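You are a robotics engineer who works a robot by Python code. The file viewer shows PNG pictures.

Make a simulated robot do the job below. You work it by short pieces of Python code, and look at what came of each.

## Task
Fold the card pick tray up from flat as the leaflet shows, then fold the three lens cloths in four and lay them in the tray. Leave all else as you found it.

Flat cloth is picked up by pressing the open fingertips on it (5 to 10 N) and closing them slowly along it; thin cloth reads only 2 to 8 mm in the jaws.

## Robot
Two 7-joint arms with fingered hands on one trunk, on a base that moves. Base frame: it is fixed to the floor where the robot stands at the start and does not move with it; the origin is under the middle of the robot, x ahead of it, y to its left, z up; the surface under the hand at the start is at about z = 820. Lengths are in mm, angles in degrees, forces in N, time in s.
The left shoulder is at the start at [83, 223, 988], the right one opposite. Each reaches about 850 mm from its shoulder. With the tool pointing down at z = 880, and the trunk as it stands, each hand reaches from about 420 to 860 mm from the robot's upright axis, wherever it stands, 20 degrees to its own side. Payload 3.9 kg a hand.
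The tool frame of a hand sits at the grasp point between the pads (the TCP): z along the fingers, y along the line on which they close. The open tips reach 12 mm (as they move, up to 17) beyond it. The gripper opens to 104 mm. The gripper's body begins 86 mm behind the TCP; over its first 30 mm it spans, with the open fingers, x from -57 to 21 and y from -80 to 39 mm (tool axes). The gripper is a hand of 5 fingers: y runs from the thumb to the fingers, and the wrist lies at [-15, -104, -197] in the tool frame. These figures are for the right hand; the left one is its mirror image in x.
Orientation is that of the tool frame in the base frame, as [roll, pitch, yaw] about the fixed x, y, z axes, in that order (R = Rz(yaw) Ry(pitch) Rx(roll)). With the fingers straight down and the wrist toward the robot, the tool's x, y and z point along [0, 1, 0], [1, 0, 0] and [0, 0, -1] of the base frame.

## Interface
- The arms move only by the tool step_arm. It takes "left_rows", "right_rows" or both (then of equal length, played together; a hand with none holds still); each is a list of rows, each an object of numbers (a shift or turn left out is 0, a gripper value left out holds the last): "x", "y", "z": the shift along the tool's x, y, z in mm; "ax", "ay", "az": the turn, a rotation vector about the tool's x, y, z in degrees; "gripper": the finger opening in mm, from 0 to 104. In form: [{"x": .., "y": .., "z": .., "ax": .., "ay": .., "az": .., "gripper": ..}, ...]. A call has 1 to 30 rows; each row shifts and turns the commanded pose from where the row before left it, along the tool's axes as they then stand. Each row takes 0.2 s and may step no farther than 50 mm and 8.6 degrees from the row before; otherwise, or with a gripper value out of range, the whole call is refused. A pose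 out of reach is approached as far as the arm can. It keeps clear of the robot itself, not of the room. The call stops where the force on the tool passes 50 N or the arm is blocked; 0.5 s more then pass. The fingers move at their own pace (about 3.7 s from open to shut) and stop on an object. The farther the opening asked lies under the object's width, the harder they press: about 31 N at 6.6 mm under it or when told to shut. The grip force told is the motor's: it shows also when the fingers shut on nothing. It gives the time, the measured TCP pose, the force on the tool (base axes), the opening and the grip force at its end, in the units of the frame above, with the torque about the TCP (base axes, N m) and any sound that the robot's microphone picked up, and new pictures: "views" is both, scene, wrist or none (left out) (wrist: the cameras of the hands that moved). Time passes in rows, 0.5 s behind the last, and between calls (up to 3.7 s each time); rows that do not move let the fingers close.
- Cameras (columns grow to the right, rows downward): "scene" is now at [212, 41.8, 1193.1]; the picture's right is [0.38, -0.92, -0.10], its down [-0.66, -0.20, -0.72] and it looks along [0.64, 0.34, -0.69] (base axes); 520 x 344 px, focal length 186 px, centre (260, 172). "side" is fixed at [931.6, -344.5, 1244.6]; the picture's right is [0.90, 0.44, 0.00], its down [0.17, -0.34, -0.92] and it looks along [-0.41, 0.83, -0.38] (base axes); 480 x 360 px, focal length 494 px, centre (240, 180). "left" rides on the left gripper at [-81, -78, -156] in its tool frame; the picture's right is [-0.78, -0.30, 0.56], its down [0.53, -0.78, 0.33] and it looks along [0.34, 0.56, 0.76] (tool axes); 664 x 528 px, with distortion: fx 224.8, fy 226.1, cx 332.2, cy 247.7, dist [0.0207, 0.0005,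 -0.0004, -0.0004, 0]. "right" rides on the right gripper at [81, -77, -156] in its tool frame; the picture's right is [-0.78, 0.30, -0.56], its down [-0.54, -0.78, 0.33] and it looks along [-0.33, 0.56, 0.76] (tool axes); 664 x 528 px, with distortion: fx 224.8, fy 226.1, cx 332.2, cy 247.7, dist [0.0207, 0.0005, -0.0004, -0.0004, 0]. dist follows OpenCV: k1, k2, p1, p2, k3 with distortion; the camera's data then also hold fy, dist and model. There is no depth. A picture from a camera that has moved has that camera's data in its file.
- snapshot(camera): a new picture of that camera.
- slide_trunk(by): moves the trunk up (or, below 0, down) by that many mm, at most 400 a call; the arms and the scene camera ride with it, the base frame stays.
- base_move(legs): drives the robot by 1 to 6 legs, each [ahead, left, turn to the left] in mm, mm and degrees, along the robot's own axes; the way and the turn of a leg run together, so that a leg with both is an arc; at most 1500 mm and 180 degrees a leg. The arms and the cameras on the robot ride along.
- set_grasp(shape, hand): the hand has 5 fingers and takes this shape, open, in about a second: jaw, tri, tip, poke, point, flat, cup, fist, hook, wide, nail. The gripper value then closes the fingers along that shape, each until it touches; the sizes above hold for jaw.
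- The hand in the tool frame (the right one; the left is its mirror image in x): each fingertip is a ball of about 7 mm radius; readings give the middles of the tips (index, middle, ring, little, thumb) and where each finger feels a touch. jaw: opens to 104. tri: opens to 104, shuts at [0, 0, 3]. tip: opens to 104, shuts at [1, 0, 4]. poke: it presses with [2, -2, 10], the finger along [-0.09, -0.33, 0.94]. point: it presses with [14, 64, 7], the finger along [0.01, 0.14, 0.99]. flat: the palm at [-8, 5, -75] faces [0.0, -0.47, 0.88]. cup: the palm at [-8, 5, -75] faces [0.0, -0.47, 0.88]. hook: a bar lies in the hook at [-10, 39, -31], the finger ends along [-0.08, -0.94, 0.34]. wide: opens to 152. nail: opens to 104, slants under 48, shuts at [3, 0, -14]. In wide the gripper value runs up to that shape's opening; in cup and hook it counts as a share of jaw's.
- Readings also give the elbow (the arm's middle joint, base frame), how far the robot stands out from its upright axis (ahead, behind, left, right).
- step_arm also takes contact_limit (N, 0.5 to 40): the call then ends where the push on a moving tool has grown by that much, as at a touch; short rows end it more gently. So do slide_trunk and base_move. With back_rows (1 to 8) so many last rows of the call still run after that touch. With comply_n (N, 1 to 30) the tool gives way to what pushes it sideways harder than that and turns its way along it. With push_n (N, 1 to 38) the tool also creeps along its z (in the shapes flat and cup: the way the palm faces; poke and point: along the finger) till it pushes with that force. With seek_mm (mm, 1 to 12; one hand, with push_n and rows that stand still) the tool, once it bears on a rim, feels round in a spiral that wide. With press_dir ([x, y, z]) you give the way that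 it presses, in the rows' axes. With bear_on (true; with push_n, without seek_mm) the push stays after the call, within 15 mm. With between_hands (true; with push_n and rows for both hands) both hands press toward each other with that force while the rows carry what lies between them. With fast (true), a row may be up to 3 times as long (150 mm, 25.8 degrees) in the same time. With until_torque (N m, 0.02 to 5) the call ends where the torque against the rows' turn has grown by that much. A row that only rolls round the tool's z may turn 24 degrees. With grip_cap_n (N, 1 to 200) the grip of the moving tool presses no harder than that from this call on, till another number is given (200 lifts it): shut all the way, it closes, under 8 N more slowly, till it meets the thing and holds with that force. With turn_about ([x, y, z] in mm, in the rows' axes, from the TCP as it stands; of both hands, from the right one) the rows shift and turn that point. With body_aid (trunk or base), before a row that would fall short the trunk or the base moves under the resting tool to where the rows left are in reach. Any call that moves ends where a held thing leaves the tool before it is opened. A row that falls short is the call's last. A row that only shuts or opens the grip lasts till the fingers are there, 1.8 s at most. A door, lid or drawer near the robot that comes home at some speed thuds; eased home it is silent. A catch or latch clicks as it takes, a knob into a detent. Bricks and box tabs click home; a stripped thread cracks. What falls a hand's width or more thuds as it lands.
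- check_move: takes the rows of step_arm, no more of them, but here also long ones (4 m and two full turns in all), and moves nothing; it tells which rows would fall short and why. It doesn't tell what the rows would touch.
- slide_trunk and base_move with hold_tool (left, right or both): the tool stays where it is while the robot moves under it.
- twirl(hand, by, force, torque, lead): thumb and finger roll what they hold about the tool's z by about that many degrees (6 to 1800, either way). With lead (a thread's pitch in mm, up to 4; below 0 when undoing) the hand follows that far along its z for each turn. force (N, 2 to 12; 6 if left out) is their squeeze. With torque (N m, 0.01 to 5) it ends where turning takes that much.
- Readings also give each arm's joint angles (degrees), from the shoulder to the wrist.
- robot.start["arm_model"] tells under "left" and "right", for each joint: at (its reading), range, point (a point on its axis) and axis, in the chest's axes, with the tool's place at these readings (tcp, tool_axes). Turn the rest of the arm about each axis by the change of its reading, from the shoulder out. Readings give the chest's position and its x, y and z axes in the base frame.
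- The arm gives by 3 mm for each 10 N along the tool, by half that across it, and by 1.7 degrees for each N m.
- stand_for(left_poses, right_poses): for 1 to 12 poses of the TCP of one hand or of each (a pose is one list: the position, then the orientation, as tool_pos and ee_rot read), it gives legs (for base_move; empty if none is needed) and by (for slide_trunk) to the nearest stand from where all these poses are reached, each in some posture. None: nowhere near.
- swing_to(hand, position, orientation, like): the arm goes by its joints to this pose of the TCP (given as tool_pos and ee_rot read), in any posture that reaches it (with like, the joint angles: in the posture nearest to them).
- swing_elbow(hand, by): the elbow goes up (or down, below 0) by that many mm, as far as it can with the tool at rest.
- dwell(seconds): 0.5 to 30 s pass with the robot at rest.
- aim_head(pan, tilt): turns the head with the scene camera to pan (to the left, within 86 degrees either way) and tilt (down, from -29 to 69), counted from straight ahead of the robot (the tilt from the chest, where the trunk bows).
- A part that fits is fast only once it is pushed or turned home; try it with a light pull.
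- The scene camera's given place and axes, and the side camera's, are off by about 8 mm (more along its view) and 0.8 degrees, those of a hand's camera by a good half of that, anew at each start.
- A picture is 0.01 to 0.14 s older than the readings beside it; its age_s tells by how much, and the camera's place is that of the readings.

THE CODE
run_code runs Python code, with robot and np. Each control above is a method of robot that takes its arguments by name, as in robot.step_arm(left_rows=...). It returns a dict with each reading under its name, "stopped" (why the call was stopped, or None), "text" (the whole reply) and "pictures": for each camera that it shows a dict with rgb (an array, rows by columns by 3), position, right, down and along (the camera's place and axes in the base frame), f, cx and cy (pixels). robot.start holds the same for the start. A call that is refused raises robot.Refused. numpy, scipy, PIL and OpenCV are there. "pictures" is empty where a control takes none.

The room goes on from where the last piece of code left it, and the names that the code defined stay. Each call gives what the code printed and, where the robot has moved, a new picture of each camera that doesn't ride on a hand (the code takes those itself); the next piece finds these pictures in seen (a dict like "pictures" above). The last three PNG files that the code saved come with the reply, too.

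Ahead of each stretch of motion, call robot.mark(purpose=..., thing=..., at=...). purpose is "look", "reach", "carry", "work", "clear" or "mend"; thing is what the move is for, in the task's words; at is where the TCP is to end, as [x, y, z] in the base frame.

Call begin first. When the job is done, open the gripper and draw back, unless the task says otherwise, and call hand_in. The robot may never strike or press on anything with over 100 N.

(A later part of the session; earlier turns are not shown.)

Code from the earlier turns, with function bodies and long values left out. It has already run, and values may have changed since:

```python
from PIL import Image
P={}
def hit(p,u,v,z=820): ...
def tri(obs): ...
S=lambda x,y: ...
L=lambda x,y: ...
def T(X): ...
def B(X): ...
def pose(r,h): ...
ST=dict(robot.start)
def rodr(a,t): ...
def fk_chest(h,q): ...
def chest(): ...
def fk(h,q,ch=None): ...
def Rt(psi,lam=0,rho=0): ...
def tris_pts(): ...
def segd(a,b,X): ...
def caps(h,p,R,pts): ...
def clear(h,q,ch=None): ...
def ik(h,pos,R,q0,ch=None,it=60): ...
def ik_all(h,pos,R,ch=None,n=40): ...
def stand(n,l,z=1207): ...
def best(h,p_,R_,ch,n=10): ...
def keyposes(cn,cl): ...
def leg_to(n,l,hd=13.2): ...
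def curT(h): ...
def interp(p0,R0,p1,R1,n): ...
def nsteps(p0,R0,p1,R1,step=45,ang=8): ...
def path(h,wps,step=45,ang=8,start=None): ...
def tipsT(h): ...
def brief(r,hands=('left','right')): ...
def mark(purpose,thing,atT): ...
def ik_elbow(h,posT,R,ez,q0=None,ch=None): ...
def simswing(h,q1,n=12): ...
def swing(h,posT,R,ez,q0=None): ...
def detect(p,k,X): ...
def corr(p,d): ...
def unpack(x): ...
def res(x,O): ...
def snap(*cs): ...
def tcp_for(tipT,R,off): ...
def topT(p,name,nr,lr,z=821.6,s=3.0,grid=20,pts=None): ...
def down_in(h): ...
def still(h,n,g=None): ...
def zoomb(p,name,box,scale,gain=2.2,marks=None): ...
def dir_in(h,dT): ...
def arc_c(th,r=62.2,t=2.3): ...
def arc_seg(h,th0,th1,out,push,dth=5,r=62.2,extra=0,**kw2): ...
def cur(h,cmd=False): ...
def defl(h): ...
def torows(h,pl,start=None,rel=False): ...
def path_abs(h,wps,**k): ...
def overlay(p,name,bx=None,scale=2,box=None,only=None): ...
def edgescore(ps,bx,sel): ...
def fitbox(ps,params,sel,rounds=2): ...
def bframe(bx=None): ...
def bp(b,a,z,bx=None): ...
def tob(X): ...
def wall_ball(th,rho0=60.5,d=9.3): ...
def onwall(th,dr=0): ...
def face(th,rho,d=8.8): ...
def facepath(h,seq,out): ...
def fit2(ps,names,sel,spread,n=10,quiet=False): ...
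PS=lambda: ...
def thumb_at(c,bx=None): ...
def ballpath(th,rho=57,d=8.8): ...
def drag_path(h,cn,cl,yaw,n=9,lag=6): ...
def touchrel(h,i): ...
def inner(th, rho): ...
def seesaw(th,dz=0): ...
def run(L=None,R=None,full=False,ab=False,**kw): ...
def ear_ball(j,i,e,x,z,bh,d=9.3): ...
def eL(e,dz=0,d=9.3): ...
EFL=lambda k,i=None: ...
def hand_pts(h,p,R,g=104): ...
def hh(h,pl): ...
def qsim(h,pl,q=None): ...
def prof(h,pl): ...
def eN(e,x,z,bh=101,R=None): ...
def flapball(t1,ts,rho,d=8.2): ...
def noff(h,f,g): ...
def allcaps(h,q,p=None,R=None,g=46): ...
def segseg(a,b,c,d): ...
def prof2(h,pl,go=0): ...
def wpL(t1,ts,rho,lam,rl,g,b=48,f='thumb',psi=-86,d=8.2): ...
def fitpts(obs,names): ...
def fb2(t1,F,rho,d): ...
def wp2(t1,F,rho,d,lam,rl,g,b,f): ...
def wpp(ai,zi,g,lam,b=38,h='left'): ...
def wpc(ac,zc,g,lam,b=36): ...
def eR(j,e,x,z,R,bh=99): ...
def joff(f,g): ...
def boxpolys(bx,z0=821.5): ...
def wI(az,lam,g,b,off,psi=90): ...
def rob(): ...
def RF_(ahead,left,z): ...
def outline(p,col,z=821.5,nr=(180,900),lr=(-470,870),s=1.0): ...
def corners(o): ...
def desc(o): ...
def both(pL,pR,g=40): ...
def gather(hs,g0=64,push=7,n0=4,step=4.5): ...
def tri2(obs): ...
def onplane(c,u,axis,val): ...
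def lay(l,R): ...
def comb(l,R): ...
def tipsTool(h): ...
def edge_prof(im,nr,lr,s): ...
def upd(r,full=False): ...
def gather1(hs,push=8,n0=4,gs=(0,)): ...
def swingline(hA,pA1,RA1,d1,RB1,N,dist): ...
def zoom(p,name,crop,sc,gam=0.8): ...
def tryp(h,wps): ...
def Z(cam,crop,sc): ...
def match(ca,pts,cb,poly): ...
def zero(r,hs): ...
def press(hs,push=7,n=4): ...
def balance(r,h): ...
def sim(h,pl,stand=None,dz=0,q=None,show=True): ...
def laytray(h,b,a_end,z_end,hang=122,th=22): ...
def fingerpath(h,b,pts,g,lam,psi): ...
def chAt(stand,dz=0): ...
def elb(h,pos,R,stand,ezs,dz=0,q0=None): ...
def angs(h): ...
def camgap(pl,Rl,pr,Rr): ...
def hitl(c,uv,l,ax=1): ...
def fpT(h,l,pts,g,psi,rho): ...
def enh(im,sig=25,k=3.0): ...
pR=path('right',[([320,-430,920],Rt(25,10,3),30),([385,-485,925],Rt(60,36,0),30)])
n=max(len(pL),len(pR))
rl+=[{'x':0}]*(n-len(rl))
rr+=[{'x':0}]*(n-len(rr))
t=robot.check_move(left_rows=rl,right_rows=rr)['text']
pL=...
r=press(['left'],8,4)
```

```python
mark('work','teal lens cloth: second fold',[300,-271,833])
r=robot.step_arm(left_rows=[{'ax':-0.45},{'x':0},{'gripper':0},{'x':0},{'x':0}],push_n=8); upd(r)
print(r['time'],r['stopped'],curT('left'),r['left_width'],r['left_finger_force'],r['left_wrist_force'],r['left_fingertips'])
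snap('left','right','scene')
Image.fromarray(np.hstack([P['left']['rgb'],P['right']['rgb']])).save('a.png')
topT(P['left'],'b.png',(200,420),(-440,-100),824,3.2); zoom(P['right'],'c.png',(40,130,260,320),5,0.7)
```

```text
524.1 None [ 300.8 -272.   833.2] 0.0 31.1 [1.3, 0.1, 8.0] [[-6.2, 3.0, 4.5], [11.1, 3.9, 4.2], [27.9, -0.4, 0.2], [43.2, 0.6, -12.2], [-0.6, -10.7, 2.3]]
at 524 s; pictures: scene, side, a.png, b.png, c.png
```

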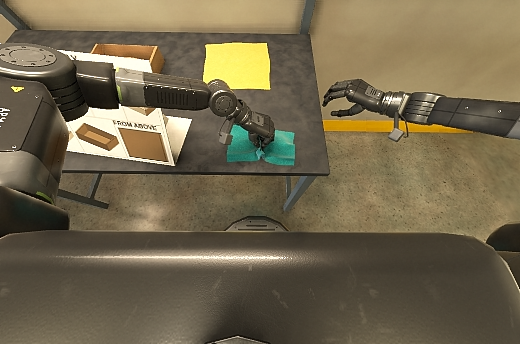

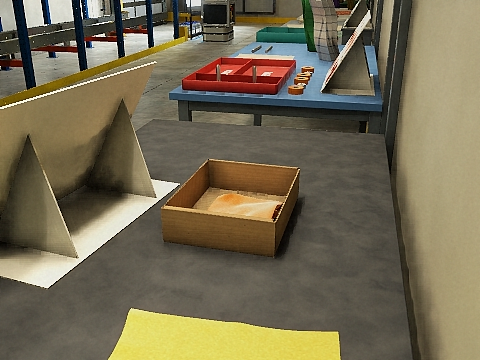

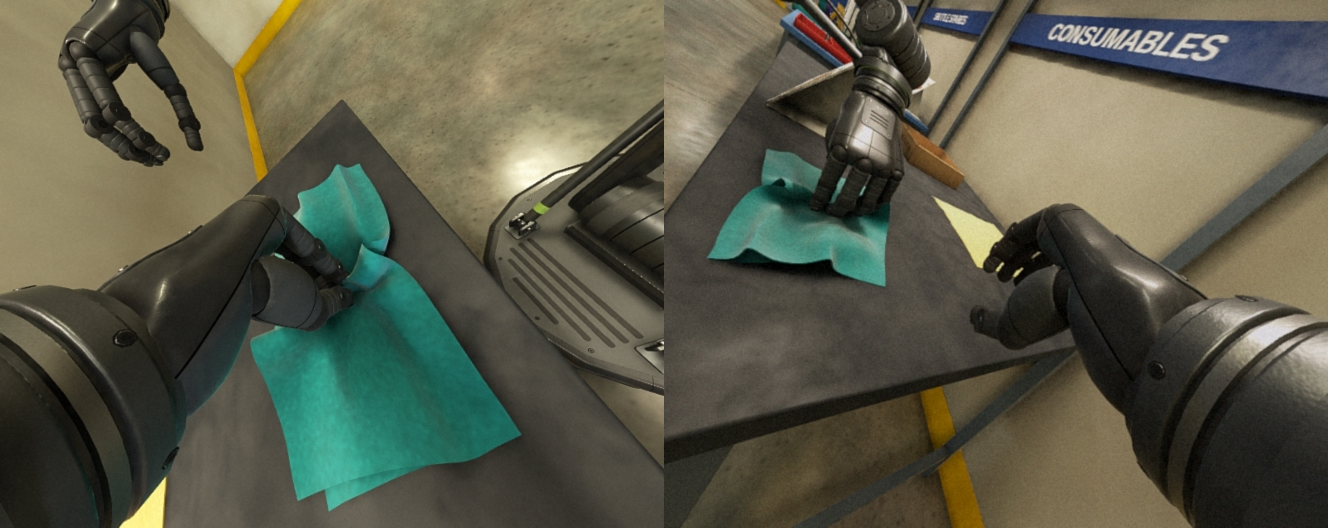

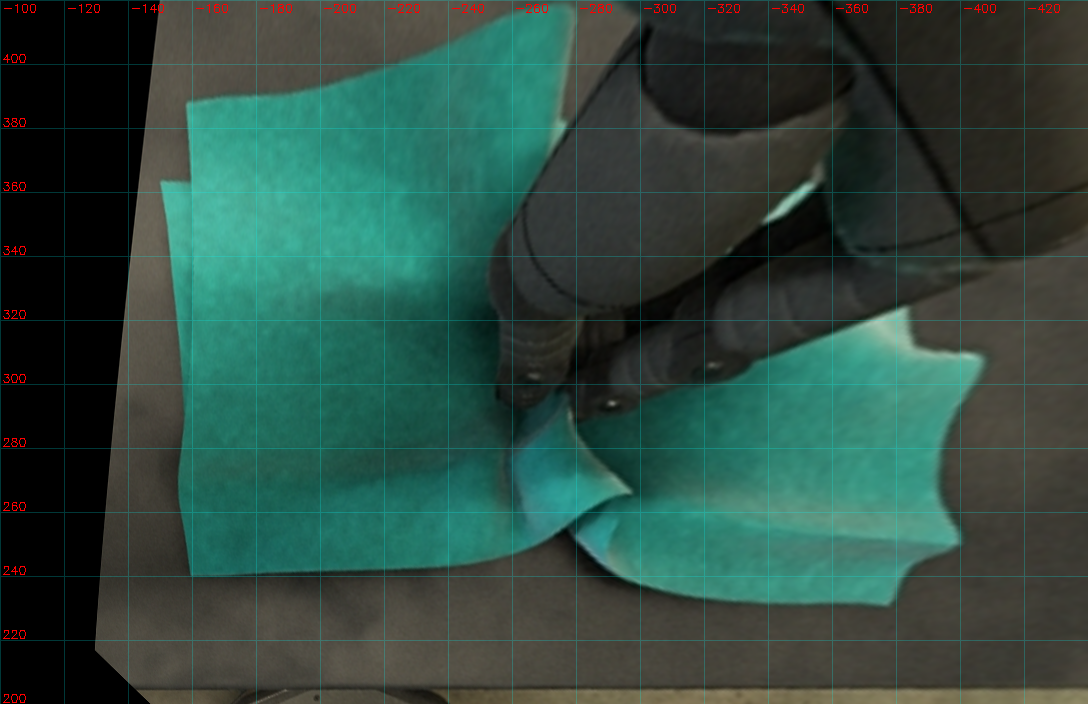

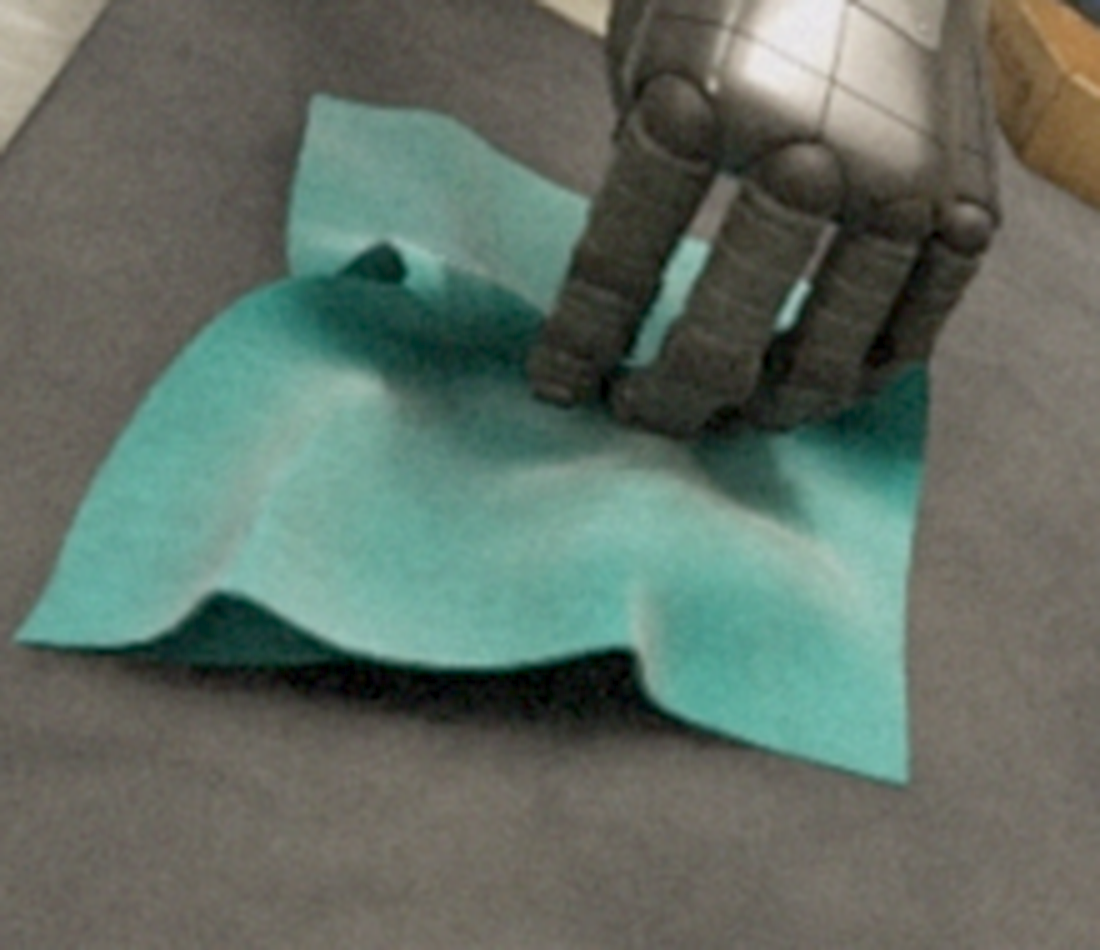

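```python
R0=Rt(-91,0,0)
pL=path('left',[([301,-268,850],R0,None,2),([305,-262,900],R0,None,3),([312,-264,1010],R0,None,5)])
prof('left',pL)
mark('work','teal lens cloth: second fold',[312,-264,1010])
r=run(L=pL,ab=True)
snap('left','right','scene')
Image.fromarray(np.hstack([P['left']['rgb'],P['right']['rgb']])).save('a.png')
zoom(P['scene'],'b.png',(200,40,340,180),6); zoom(P['right'],'c.png',(60,20,320,280),4,0.7)
```

```text
58f 60f 63f 65f 69f 77f 87f 98f 111f 125f [99, 31, -100, 102, 112, -48, -28]
t 526.8 stopped: None {'stops so far': '1, the hardest at 66 N'}
  left TCP [ 312.1 -263.6 1008.9] F [ 0.7 -0.1  0. ] w 0.0 gf 30.8 idx [-299.9 -556.2  182.9] thumb [-294.1 -543.2  184.2] touch [] q [99, 30, -100, 102, 112, -49, -28] clr (124, 'fore')
at 527 s; pictures: scene, side, a.png, b.png, c.png
```

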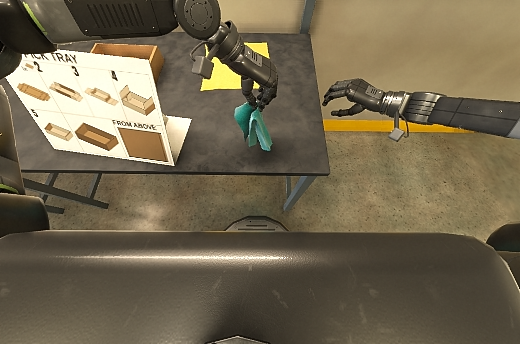

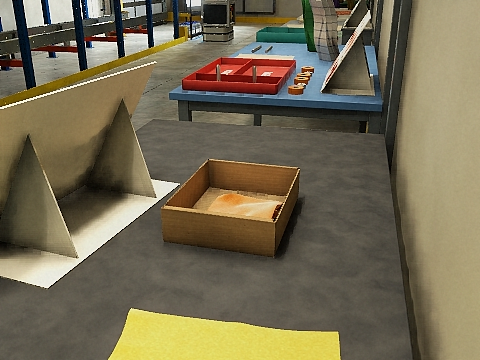

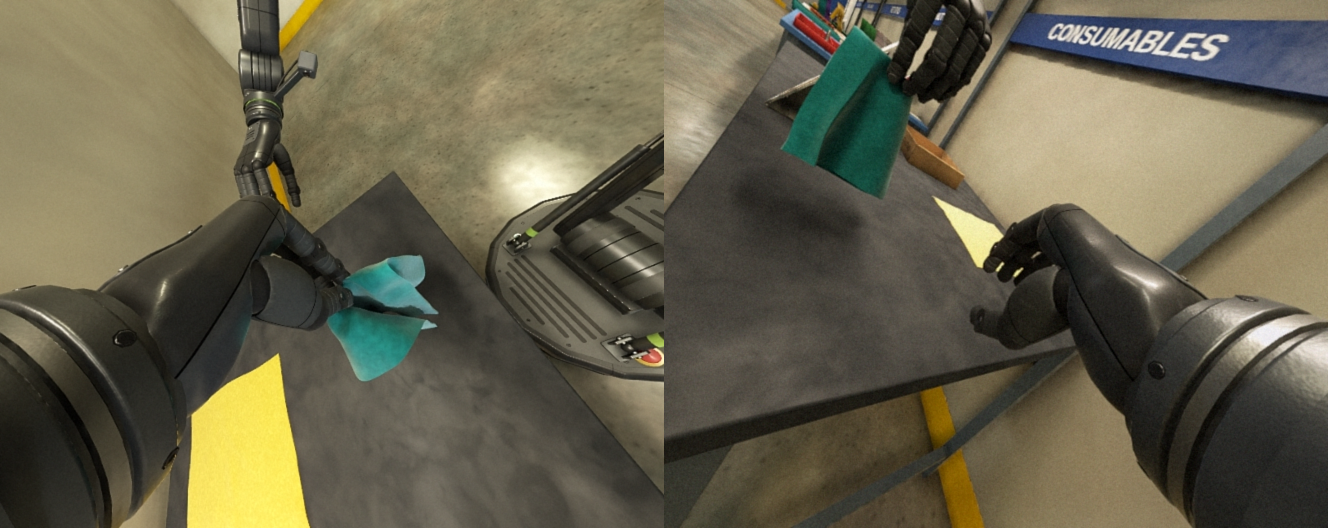

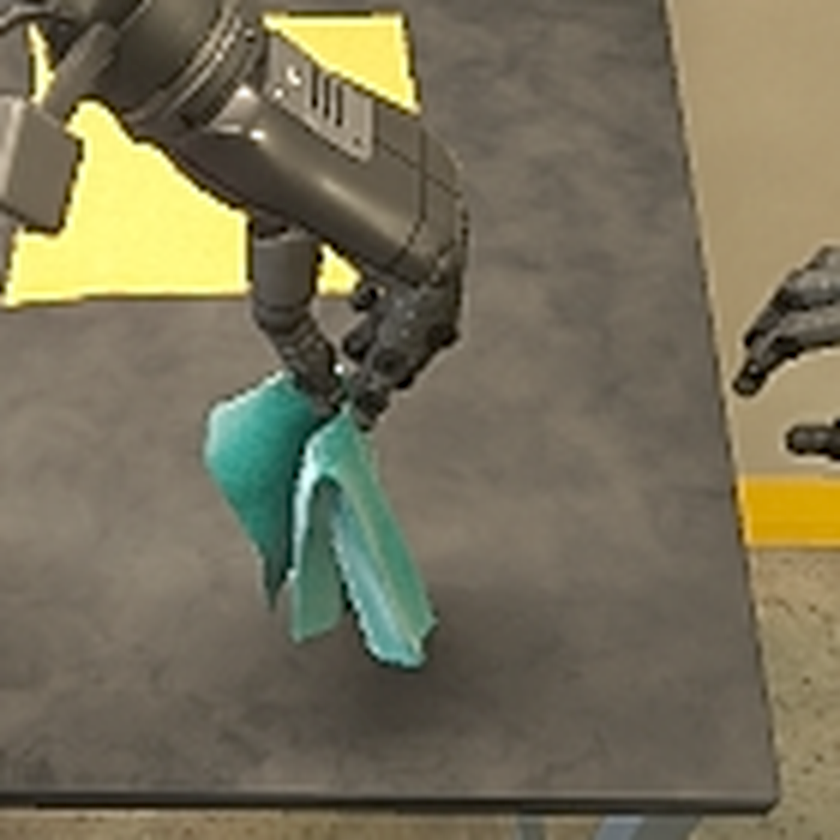

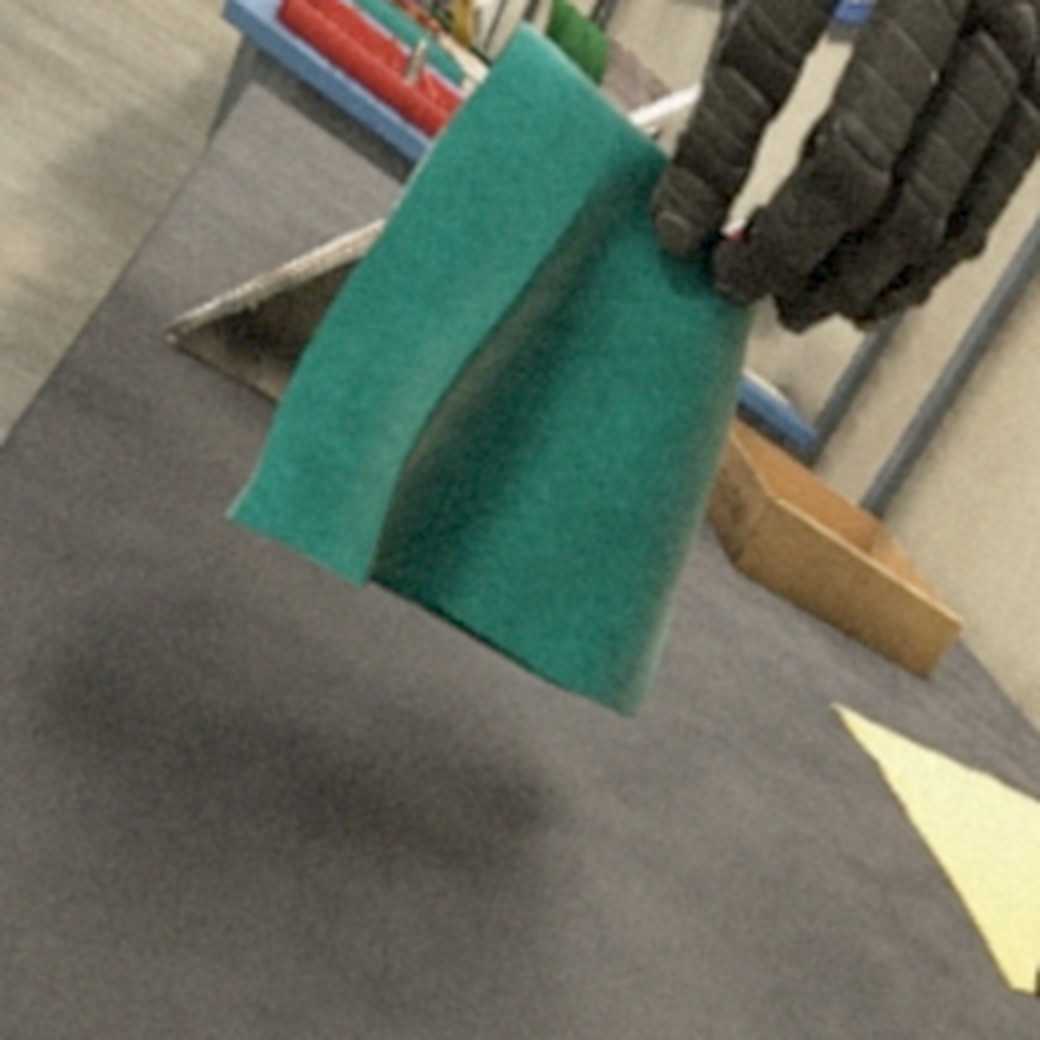

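```python
zoom(P['left'],'a.png',(300,230,470,400),6,0.7); zoom(P['scene'],'b.png',(225,90,285,160),14,0.7)
zs=Z('scene',(200,40,340,180),6); zr=Z('right',(60,20,320,280),4)
print('near fold top',tri2([zs(322,470),zr(527,25)]))
print('right half near corner',tri2([zs(420,662),zr(232,515)]))
print('far lobe',tri2([zs(205,450),('left',(365,379))]))
print('left half near corner',tri2([zs(296,642),('left',(437,325))]))
```

```text
near fold top (array([ 266.7, -242.3, 1012.9]), [2.0, 2.0])
right half near corner (array([ 248.2, -291. ,  883.9]), [2.4, 2.4])
far lobe (array([ 338.4, -191. ,  946.2]), [11.5, 11.5])
left half near corner (array([ 278.2, -226.1,  848.4]), [1.1, 1.1])
at 527 s; pictures: a.png, b.png
```

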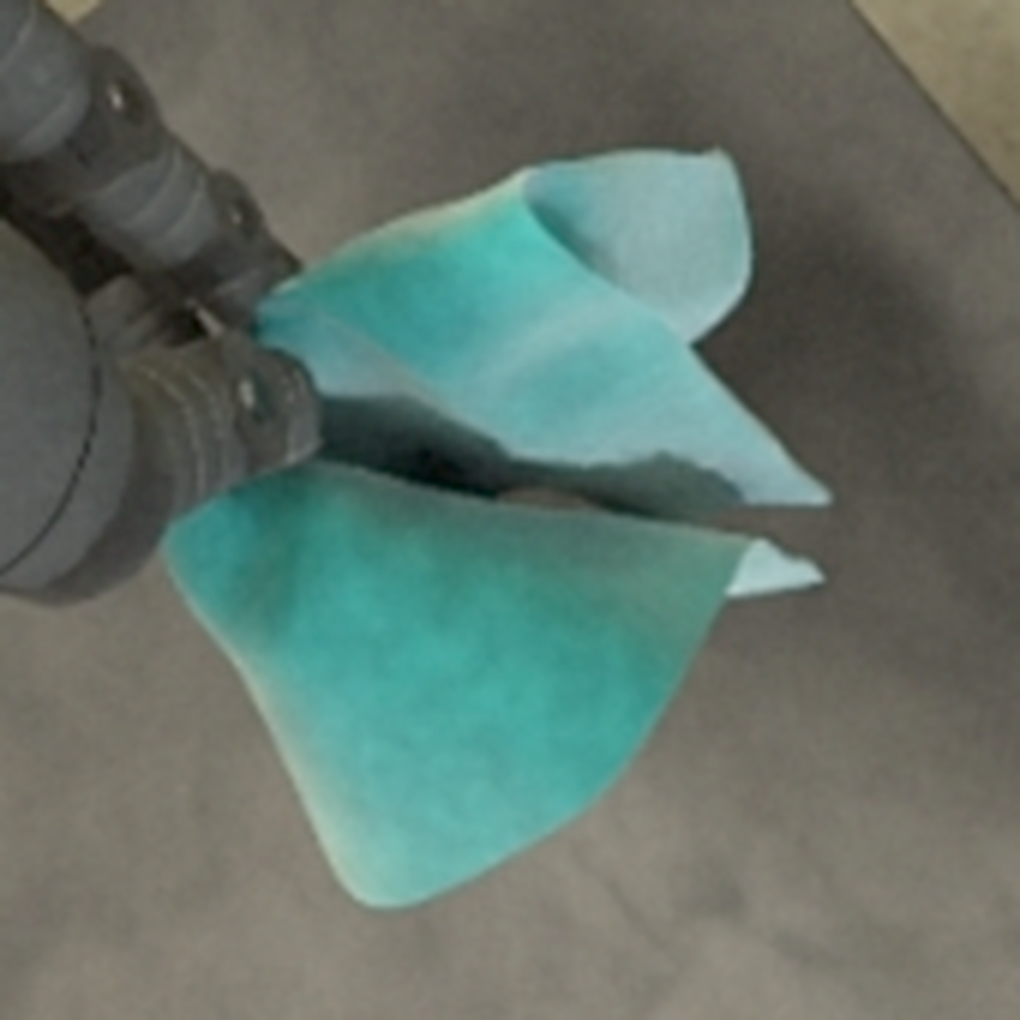

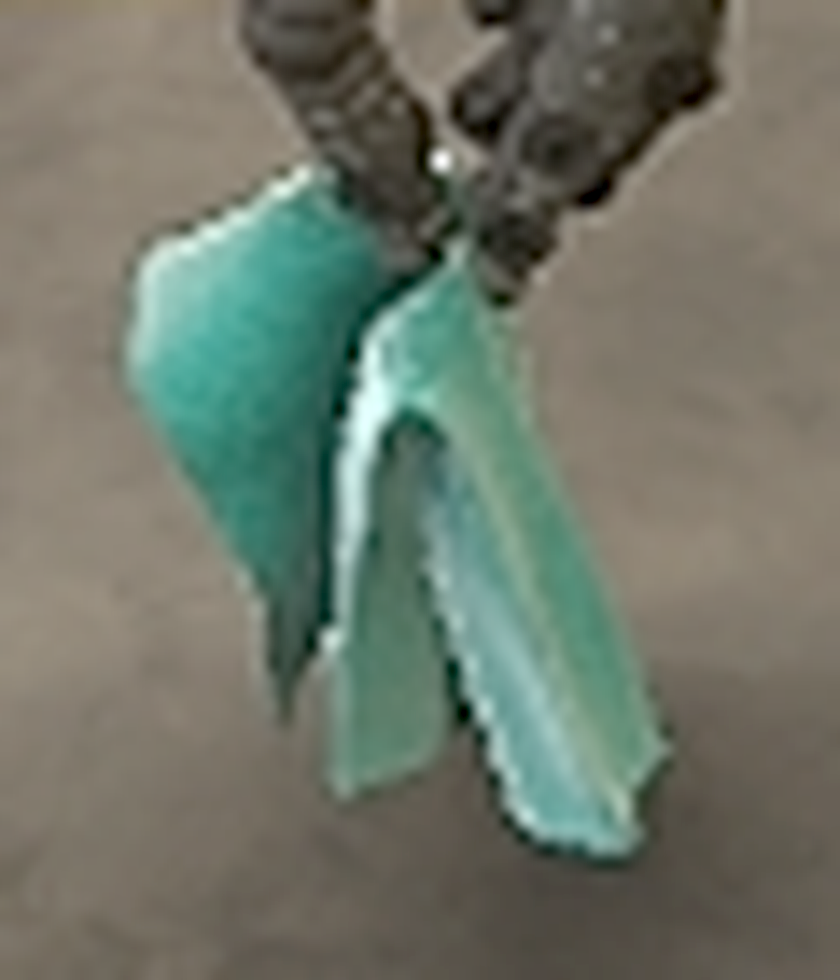

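```python
Wl=[(360,-255,1018,-1),(405,-248,1016,-2),(440,-245,1005,-3),(430,-252,985,-5),(405,-268,965,-7),(382,-290,944,-9),(364,-318,921,-12),(350,-348,898,-15),(340,-378,876,-18),(333,-405,857,-20),(329,-425,844,-22)]
pL=path('left',[([n,l,z],Rt(-91,lam,0),None,1 if i<3 else 2) for i,(n,l,z,lam) in enumerate(Wl)])
pR=path('right',[([385,-560,960],Rt(60,36,0),30,2),([380,-640,985],Rt(62,30,0),30,2)])
print(len(pL),len(pR)); prof('left',pL); prof('right',pR); both(pL,pR,30)
def chk(pL,pR=None):
    if pL and pR:
        n=max(len(pL),len(pR)); rl=torows('left',pL); rr=torows('right',pR); rl+=[{'x':0}]*(n-len(rl)); rr+=[{'x':0}]*(n-len(rr)); t=robot.check_move(left_rows=rl,right_rows=rr)['text']
    elif pL: t=robot.check_move(left_rows=torows('left',pL))['text']
    else: t=robot.check_move(right_rows=torows('right',pR))['text']
    ok=t.startswith('every row'); print('ok' if ok else t[:700]); return ok
chk(pL,pR)
p,R,_=pL[-1]; print(np.round([T(p+R@np.array(t)) for t in ST['left_fingertips']],1))
```

```text
21 4
118f 114f 108f 104f 93f 90f 88f 88f 89f 92f 95f 101f 107f 113f 120f 123u 126u 132u 139u 148u 157u [86, -16, -113, 55, 105, -56, -24]
513p 548p 584p 606u [115, 73, -141, 78, 2, 57, 73]
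hands (143, 'palm-idx')
ok
[[ 322.8 -426.   838.7]
 [ 341.  -427.   838.4]
 [ 356.9 -425.   844. ]
 [ 372.1 -430.9  855.1]
 [ 329.2 -414.7  844.7]]
at 531 s; pictures: scene, side
```

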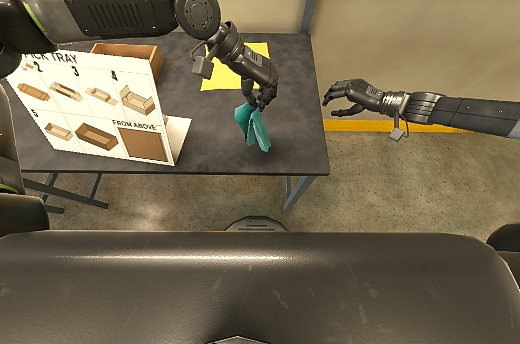

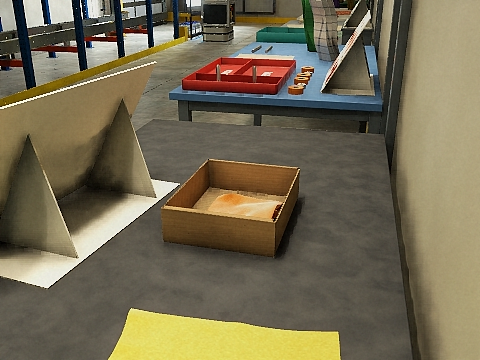

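```python
mark('mend','teal lens cloth: second fold, uncurl the wing',[364,-318,921])
pL1=pL[:13]; print(T(pL1[-1][0]))
pR=path('right',[([385,-550,955],Rt(60,34,0),30,5),([380,-610,975],Rt(62,30,0),30,5)])
r=run(L=pL1,R=pR)
snap('left','right','scene')
Image.fromarray(np.hstack([P['left']['rgb'],P['right']['rgb']])).save('a.png')
zoom(P['scene'],'b.png',(200,40,340,180),6); zoom(P['left'],'c.png',(270,220,530,480),4,0.7)
```

```text
[ 364. -318.  921.]
t 533.8 stopped: None {'stops so far': '1, the hardest at 66 N'}
  left TCP [ 364.3 -318.   920.9] F [ 0.3 -0.7 -0.1] w 0.0 gf 31.2 idx [-245.5 -607.3   94.4] thumb [-239.6 -594.9   98.2] touch [] q [93, 10, -106, 78, 108, -52, -30] clr (105, 'fore')
  right TCP [ 379.6 -609.3  974.5] F [0.  0.  0.6] w 29.1 gf 0.2 idx [-208.6 -873.4  160.8] thumb [-219.3 -912.7  139. ] touch [] q [100, 76, -122, 83, -6, 51, 78] clr (591, 'palm')
at 534 s; pictures: scene, side, a.png, b.png, c.png
```

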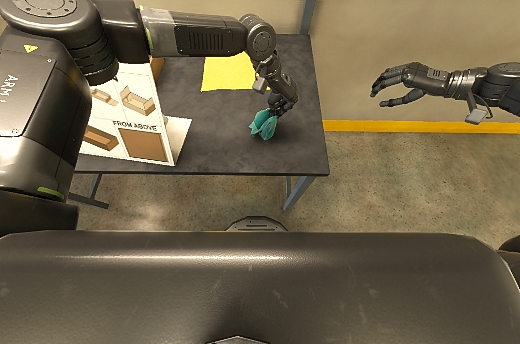

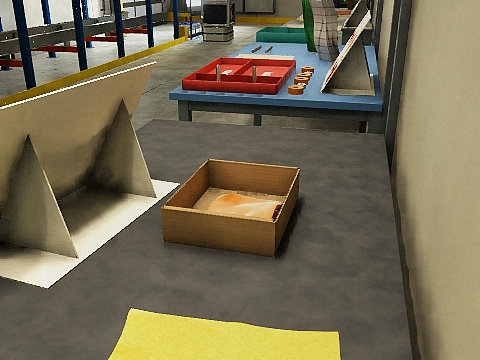

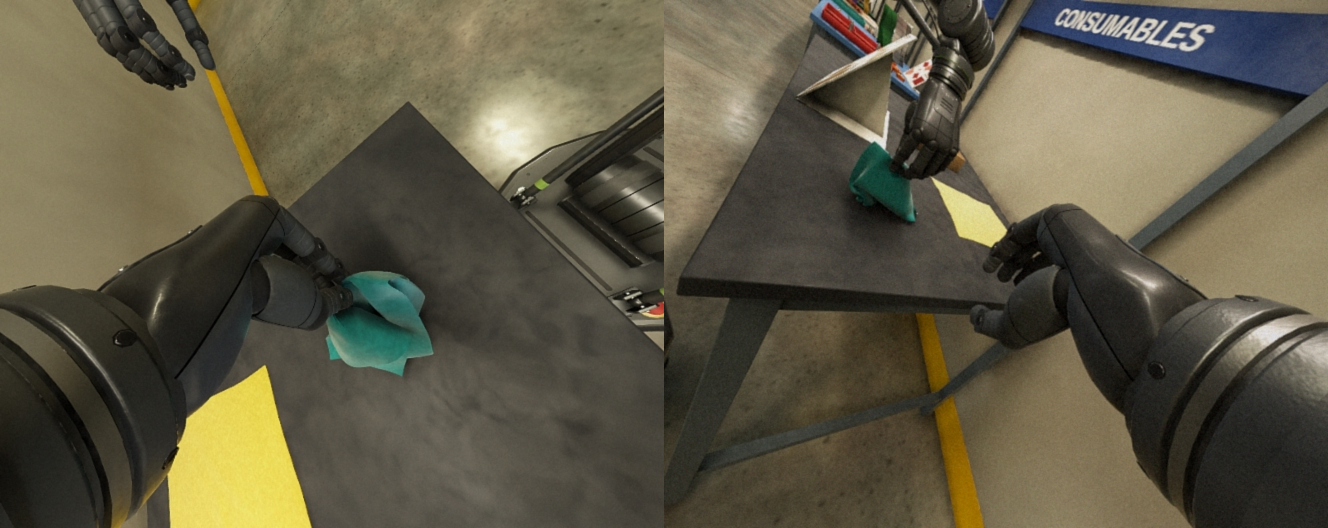

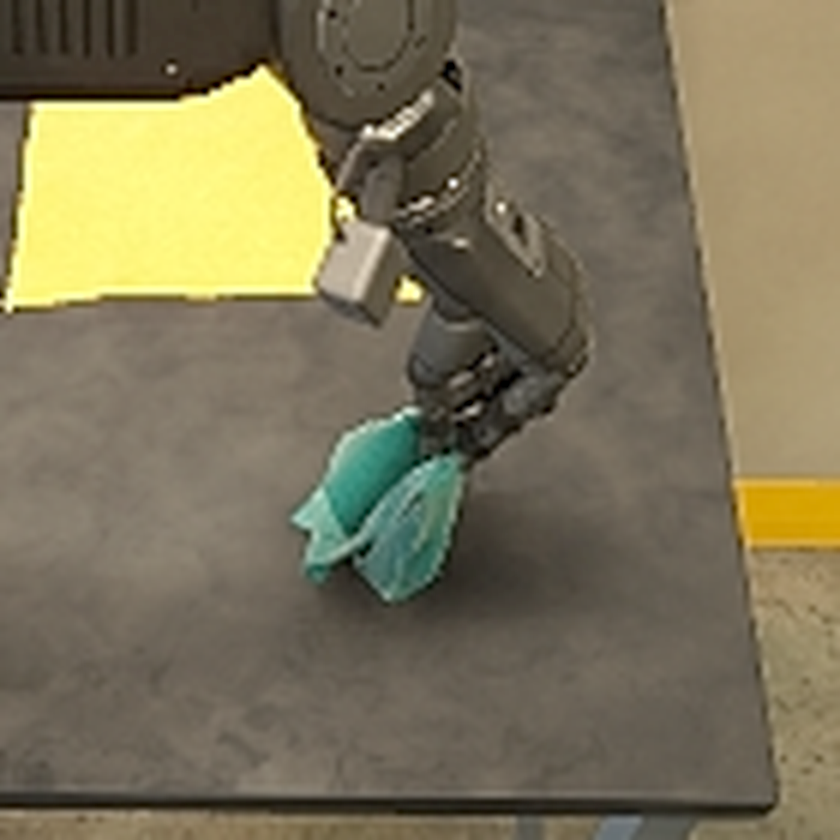

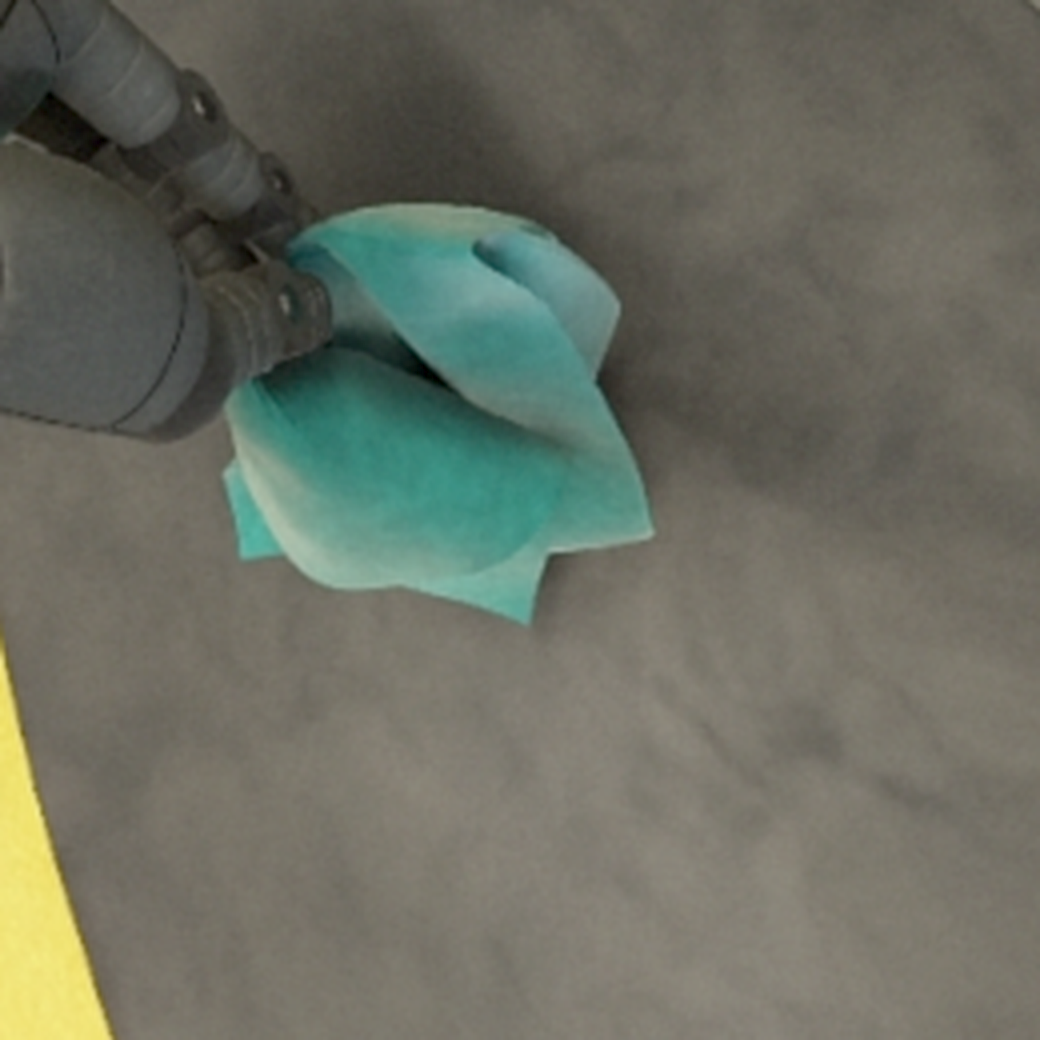

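```python
mark('mend','teal lens cloth: second fold, lay flat',[329,-425,844])
r=run(L=pL[13:])
snap('left','right','scene')
Image.fromarray(np.hstack([P['left']['rgb'],P['right']['rgb']])).save('a.png')
zoom(P['scene'],'b.png',(220,60,340,180),7); zoom(P['left'],'c.png',(270,220,530,480),4,0.7)
```

```text
t 536.0 stopped: None {'stops so far': '1, the hardest at 66 N'}
  left TCP [ 329.3 -425.   843.3] F [ 0.2 -0.7  0.2] w 0.0 gf 31.1 idx [-276.  -714.8   16.5] thumb [-270.1 -703.3   22.6] touch [] q [79, -14, -101, 55, 91, -63, -22] clr (144, 'upper')
at 536 s; pictures: scene, side, a.png, b.png, c.png
```

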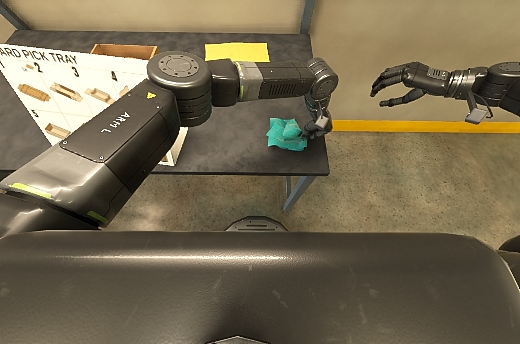

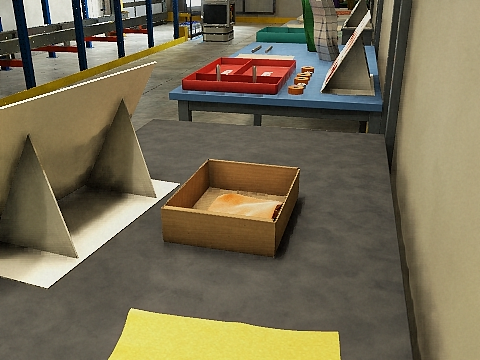

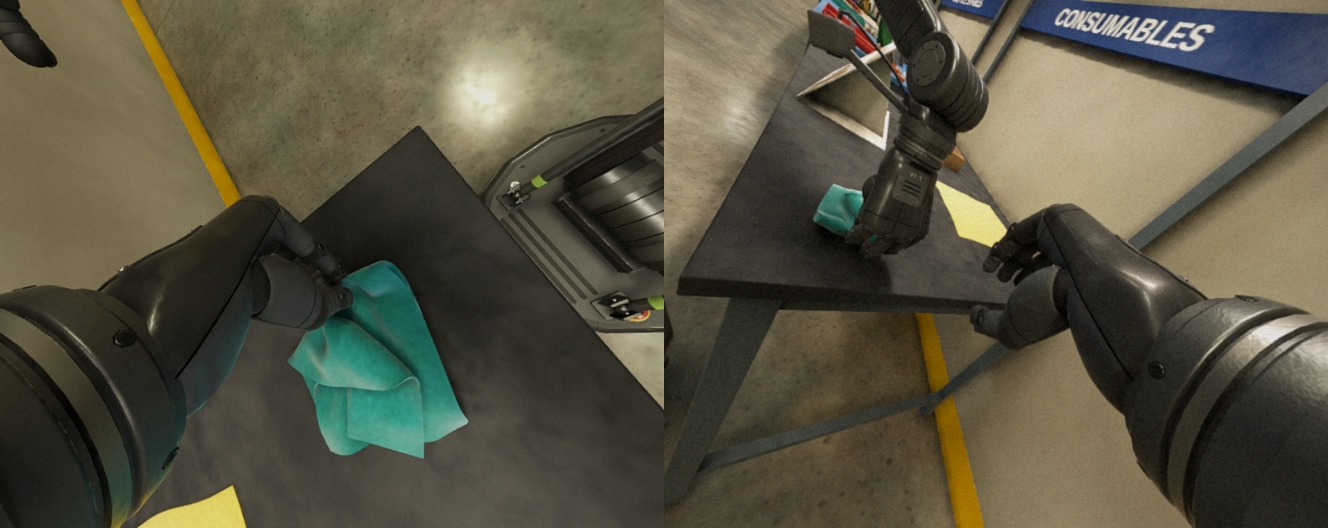

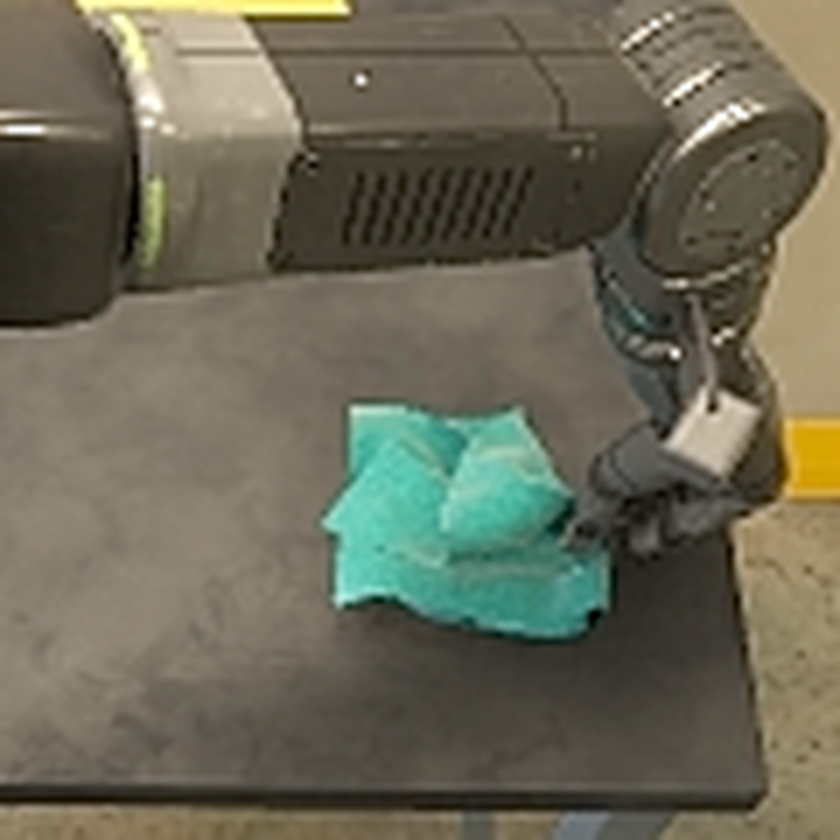

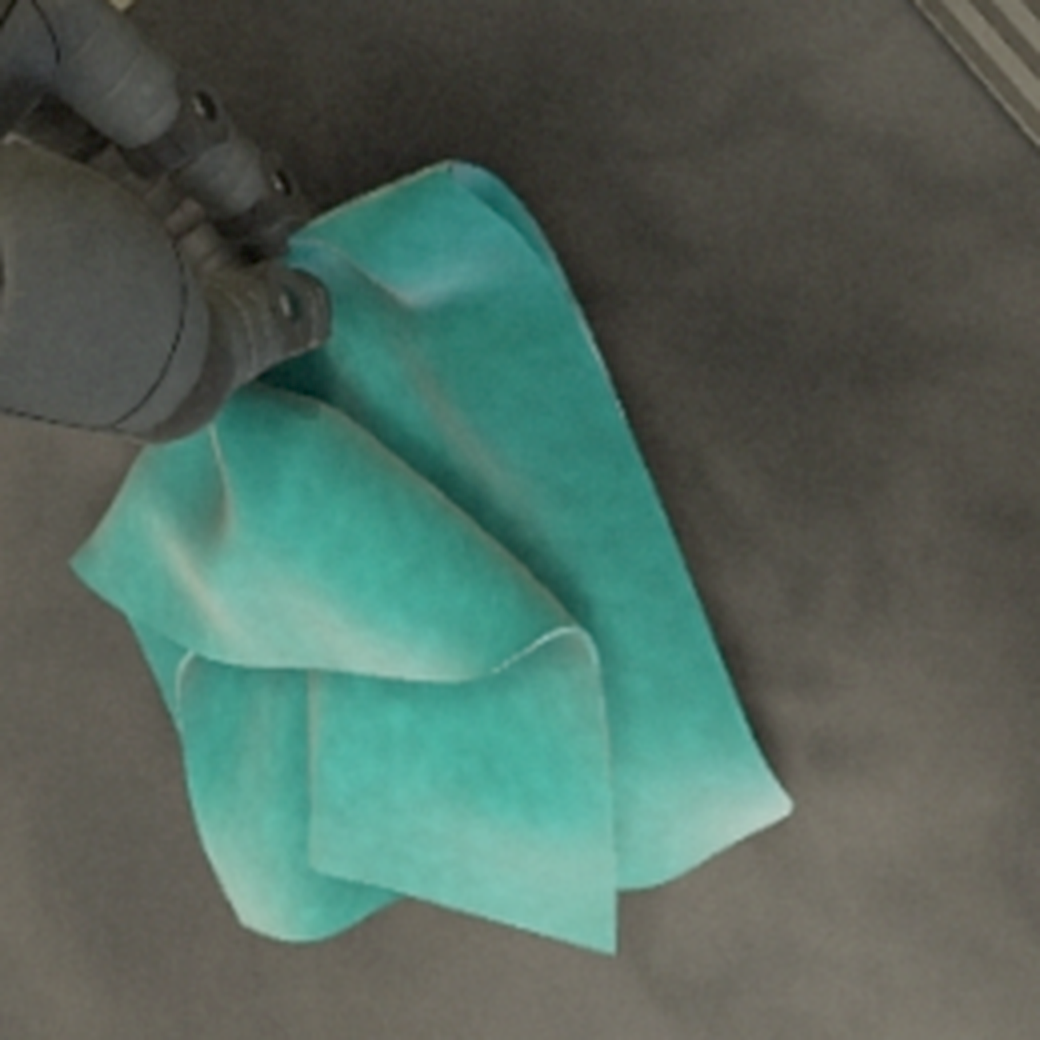

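```python
zs=Z('scene',(220,60,340,180),7); zl=Z('left',(270,220,530,480),4)
print('corner',tri2([zs(324,526),zl(615,950)]))
print('fold corner',tri2([zs(336,607),zl(792,806)]))
print('far corner',tri2([zs(349,406),zl(245,925)]))
print('far pt',tri2([zs(522,408),zl(72,565)]))
print('loop',tri2([zs(447,560),zl(585,635)]))
topT(P['left'],'a.png',(240,440),(-460,-240),828,4.5)
```

```text
corner (array([ 342.2, -285.1,  826.1]), [1.2, 1.2])
fold corner (array([ 301.8, -291. ,  813.4]), [1.3, 1.3])
far corner (array([ 429. , -301. ,  813.7]), [1.4, 1.4])
far pt (array([ 412.4, -391.6,  833.6]), [1.2, 1.2])
loop (array([ 307.6, -343.8,  848.4]), [0.8, 0.8])
at 536 s; pictures: a.png
```

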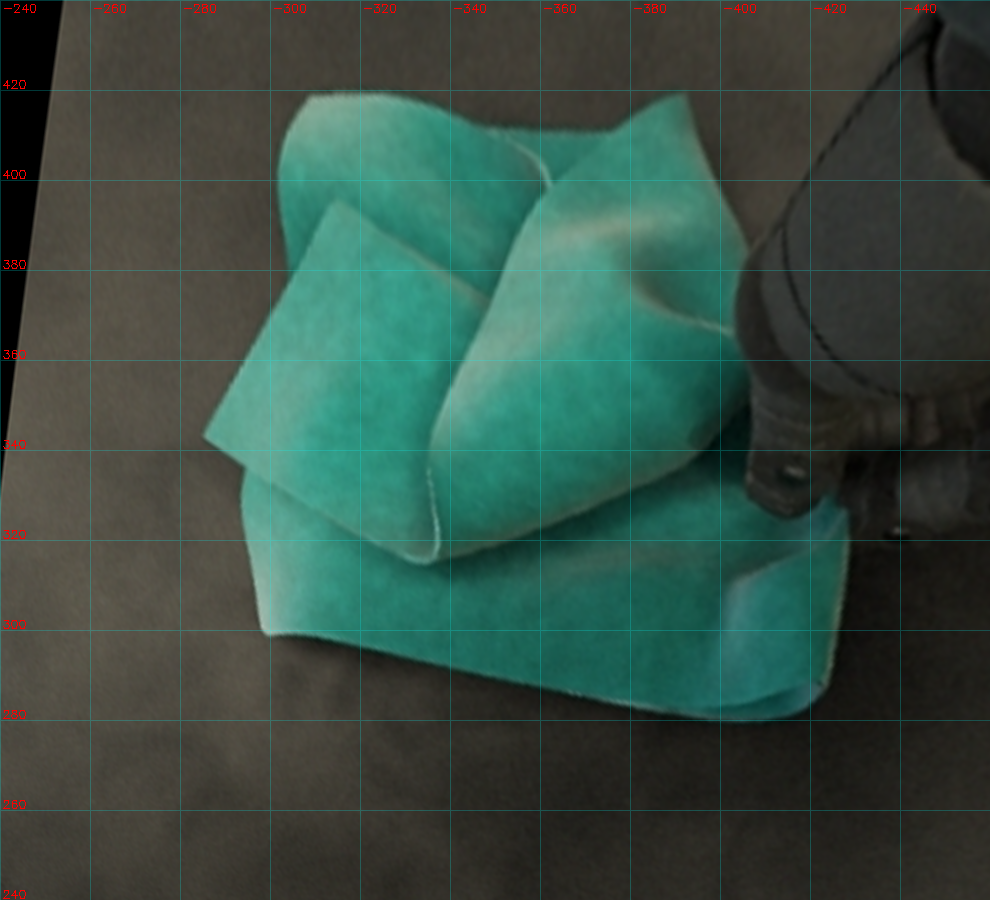

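```python
pL=path('left',[([340,-395,900],Rt(-88,-14,0),None),([370,-345,1020],Rt(-60,0,0),None),([420,-300,1110],Rt(5,10,0),None)])
prof('left',pL); print(len(pL)); 
if chk(pL):
    mark('mend','teal lens cloth: lift it to open it',[420,-300,1110])
    r=run(L=pL)
    snap('left','right','scene')
    Image.fromarray(np.hstack([P['left']['rgb'],P['right']['rgb']])).save('a.png')
    zoom(P['scene'],'b.png',(200,10,340,150),7); zoom(P['left'],'c.png',(270,220,530,480),4,0.7)
```

```text
118u 104u 104u 112u 123f 134f 143f 152f 161f 169f 177f 182u 187u 192u 197u [108, 10, -94, 96, 59, -87, 92]
15
ok
t 543.8 stopped: None {'stops so far': '1, the hardest at 66 N'}
  left TCP [ 419.1 -300.2 1110. ] F [ 0.8 -0.3 -0.6] w 0.0 gf 30.8 idx [-180.9 -590.7  284.6] thumb [-194.4 -586.2  283.6] touch [] q [104, 10, -90, 96, 56, -91, 90] clr (180, 'upper')
at 544 s; pictures: scene, side, a.png, b.png, c.png
```

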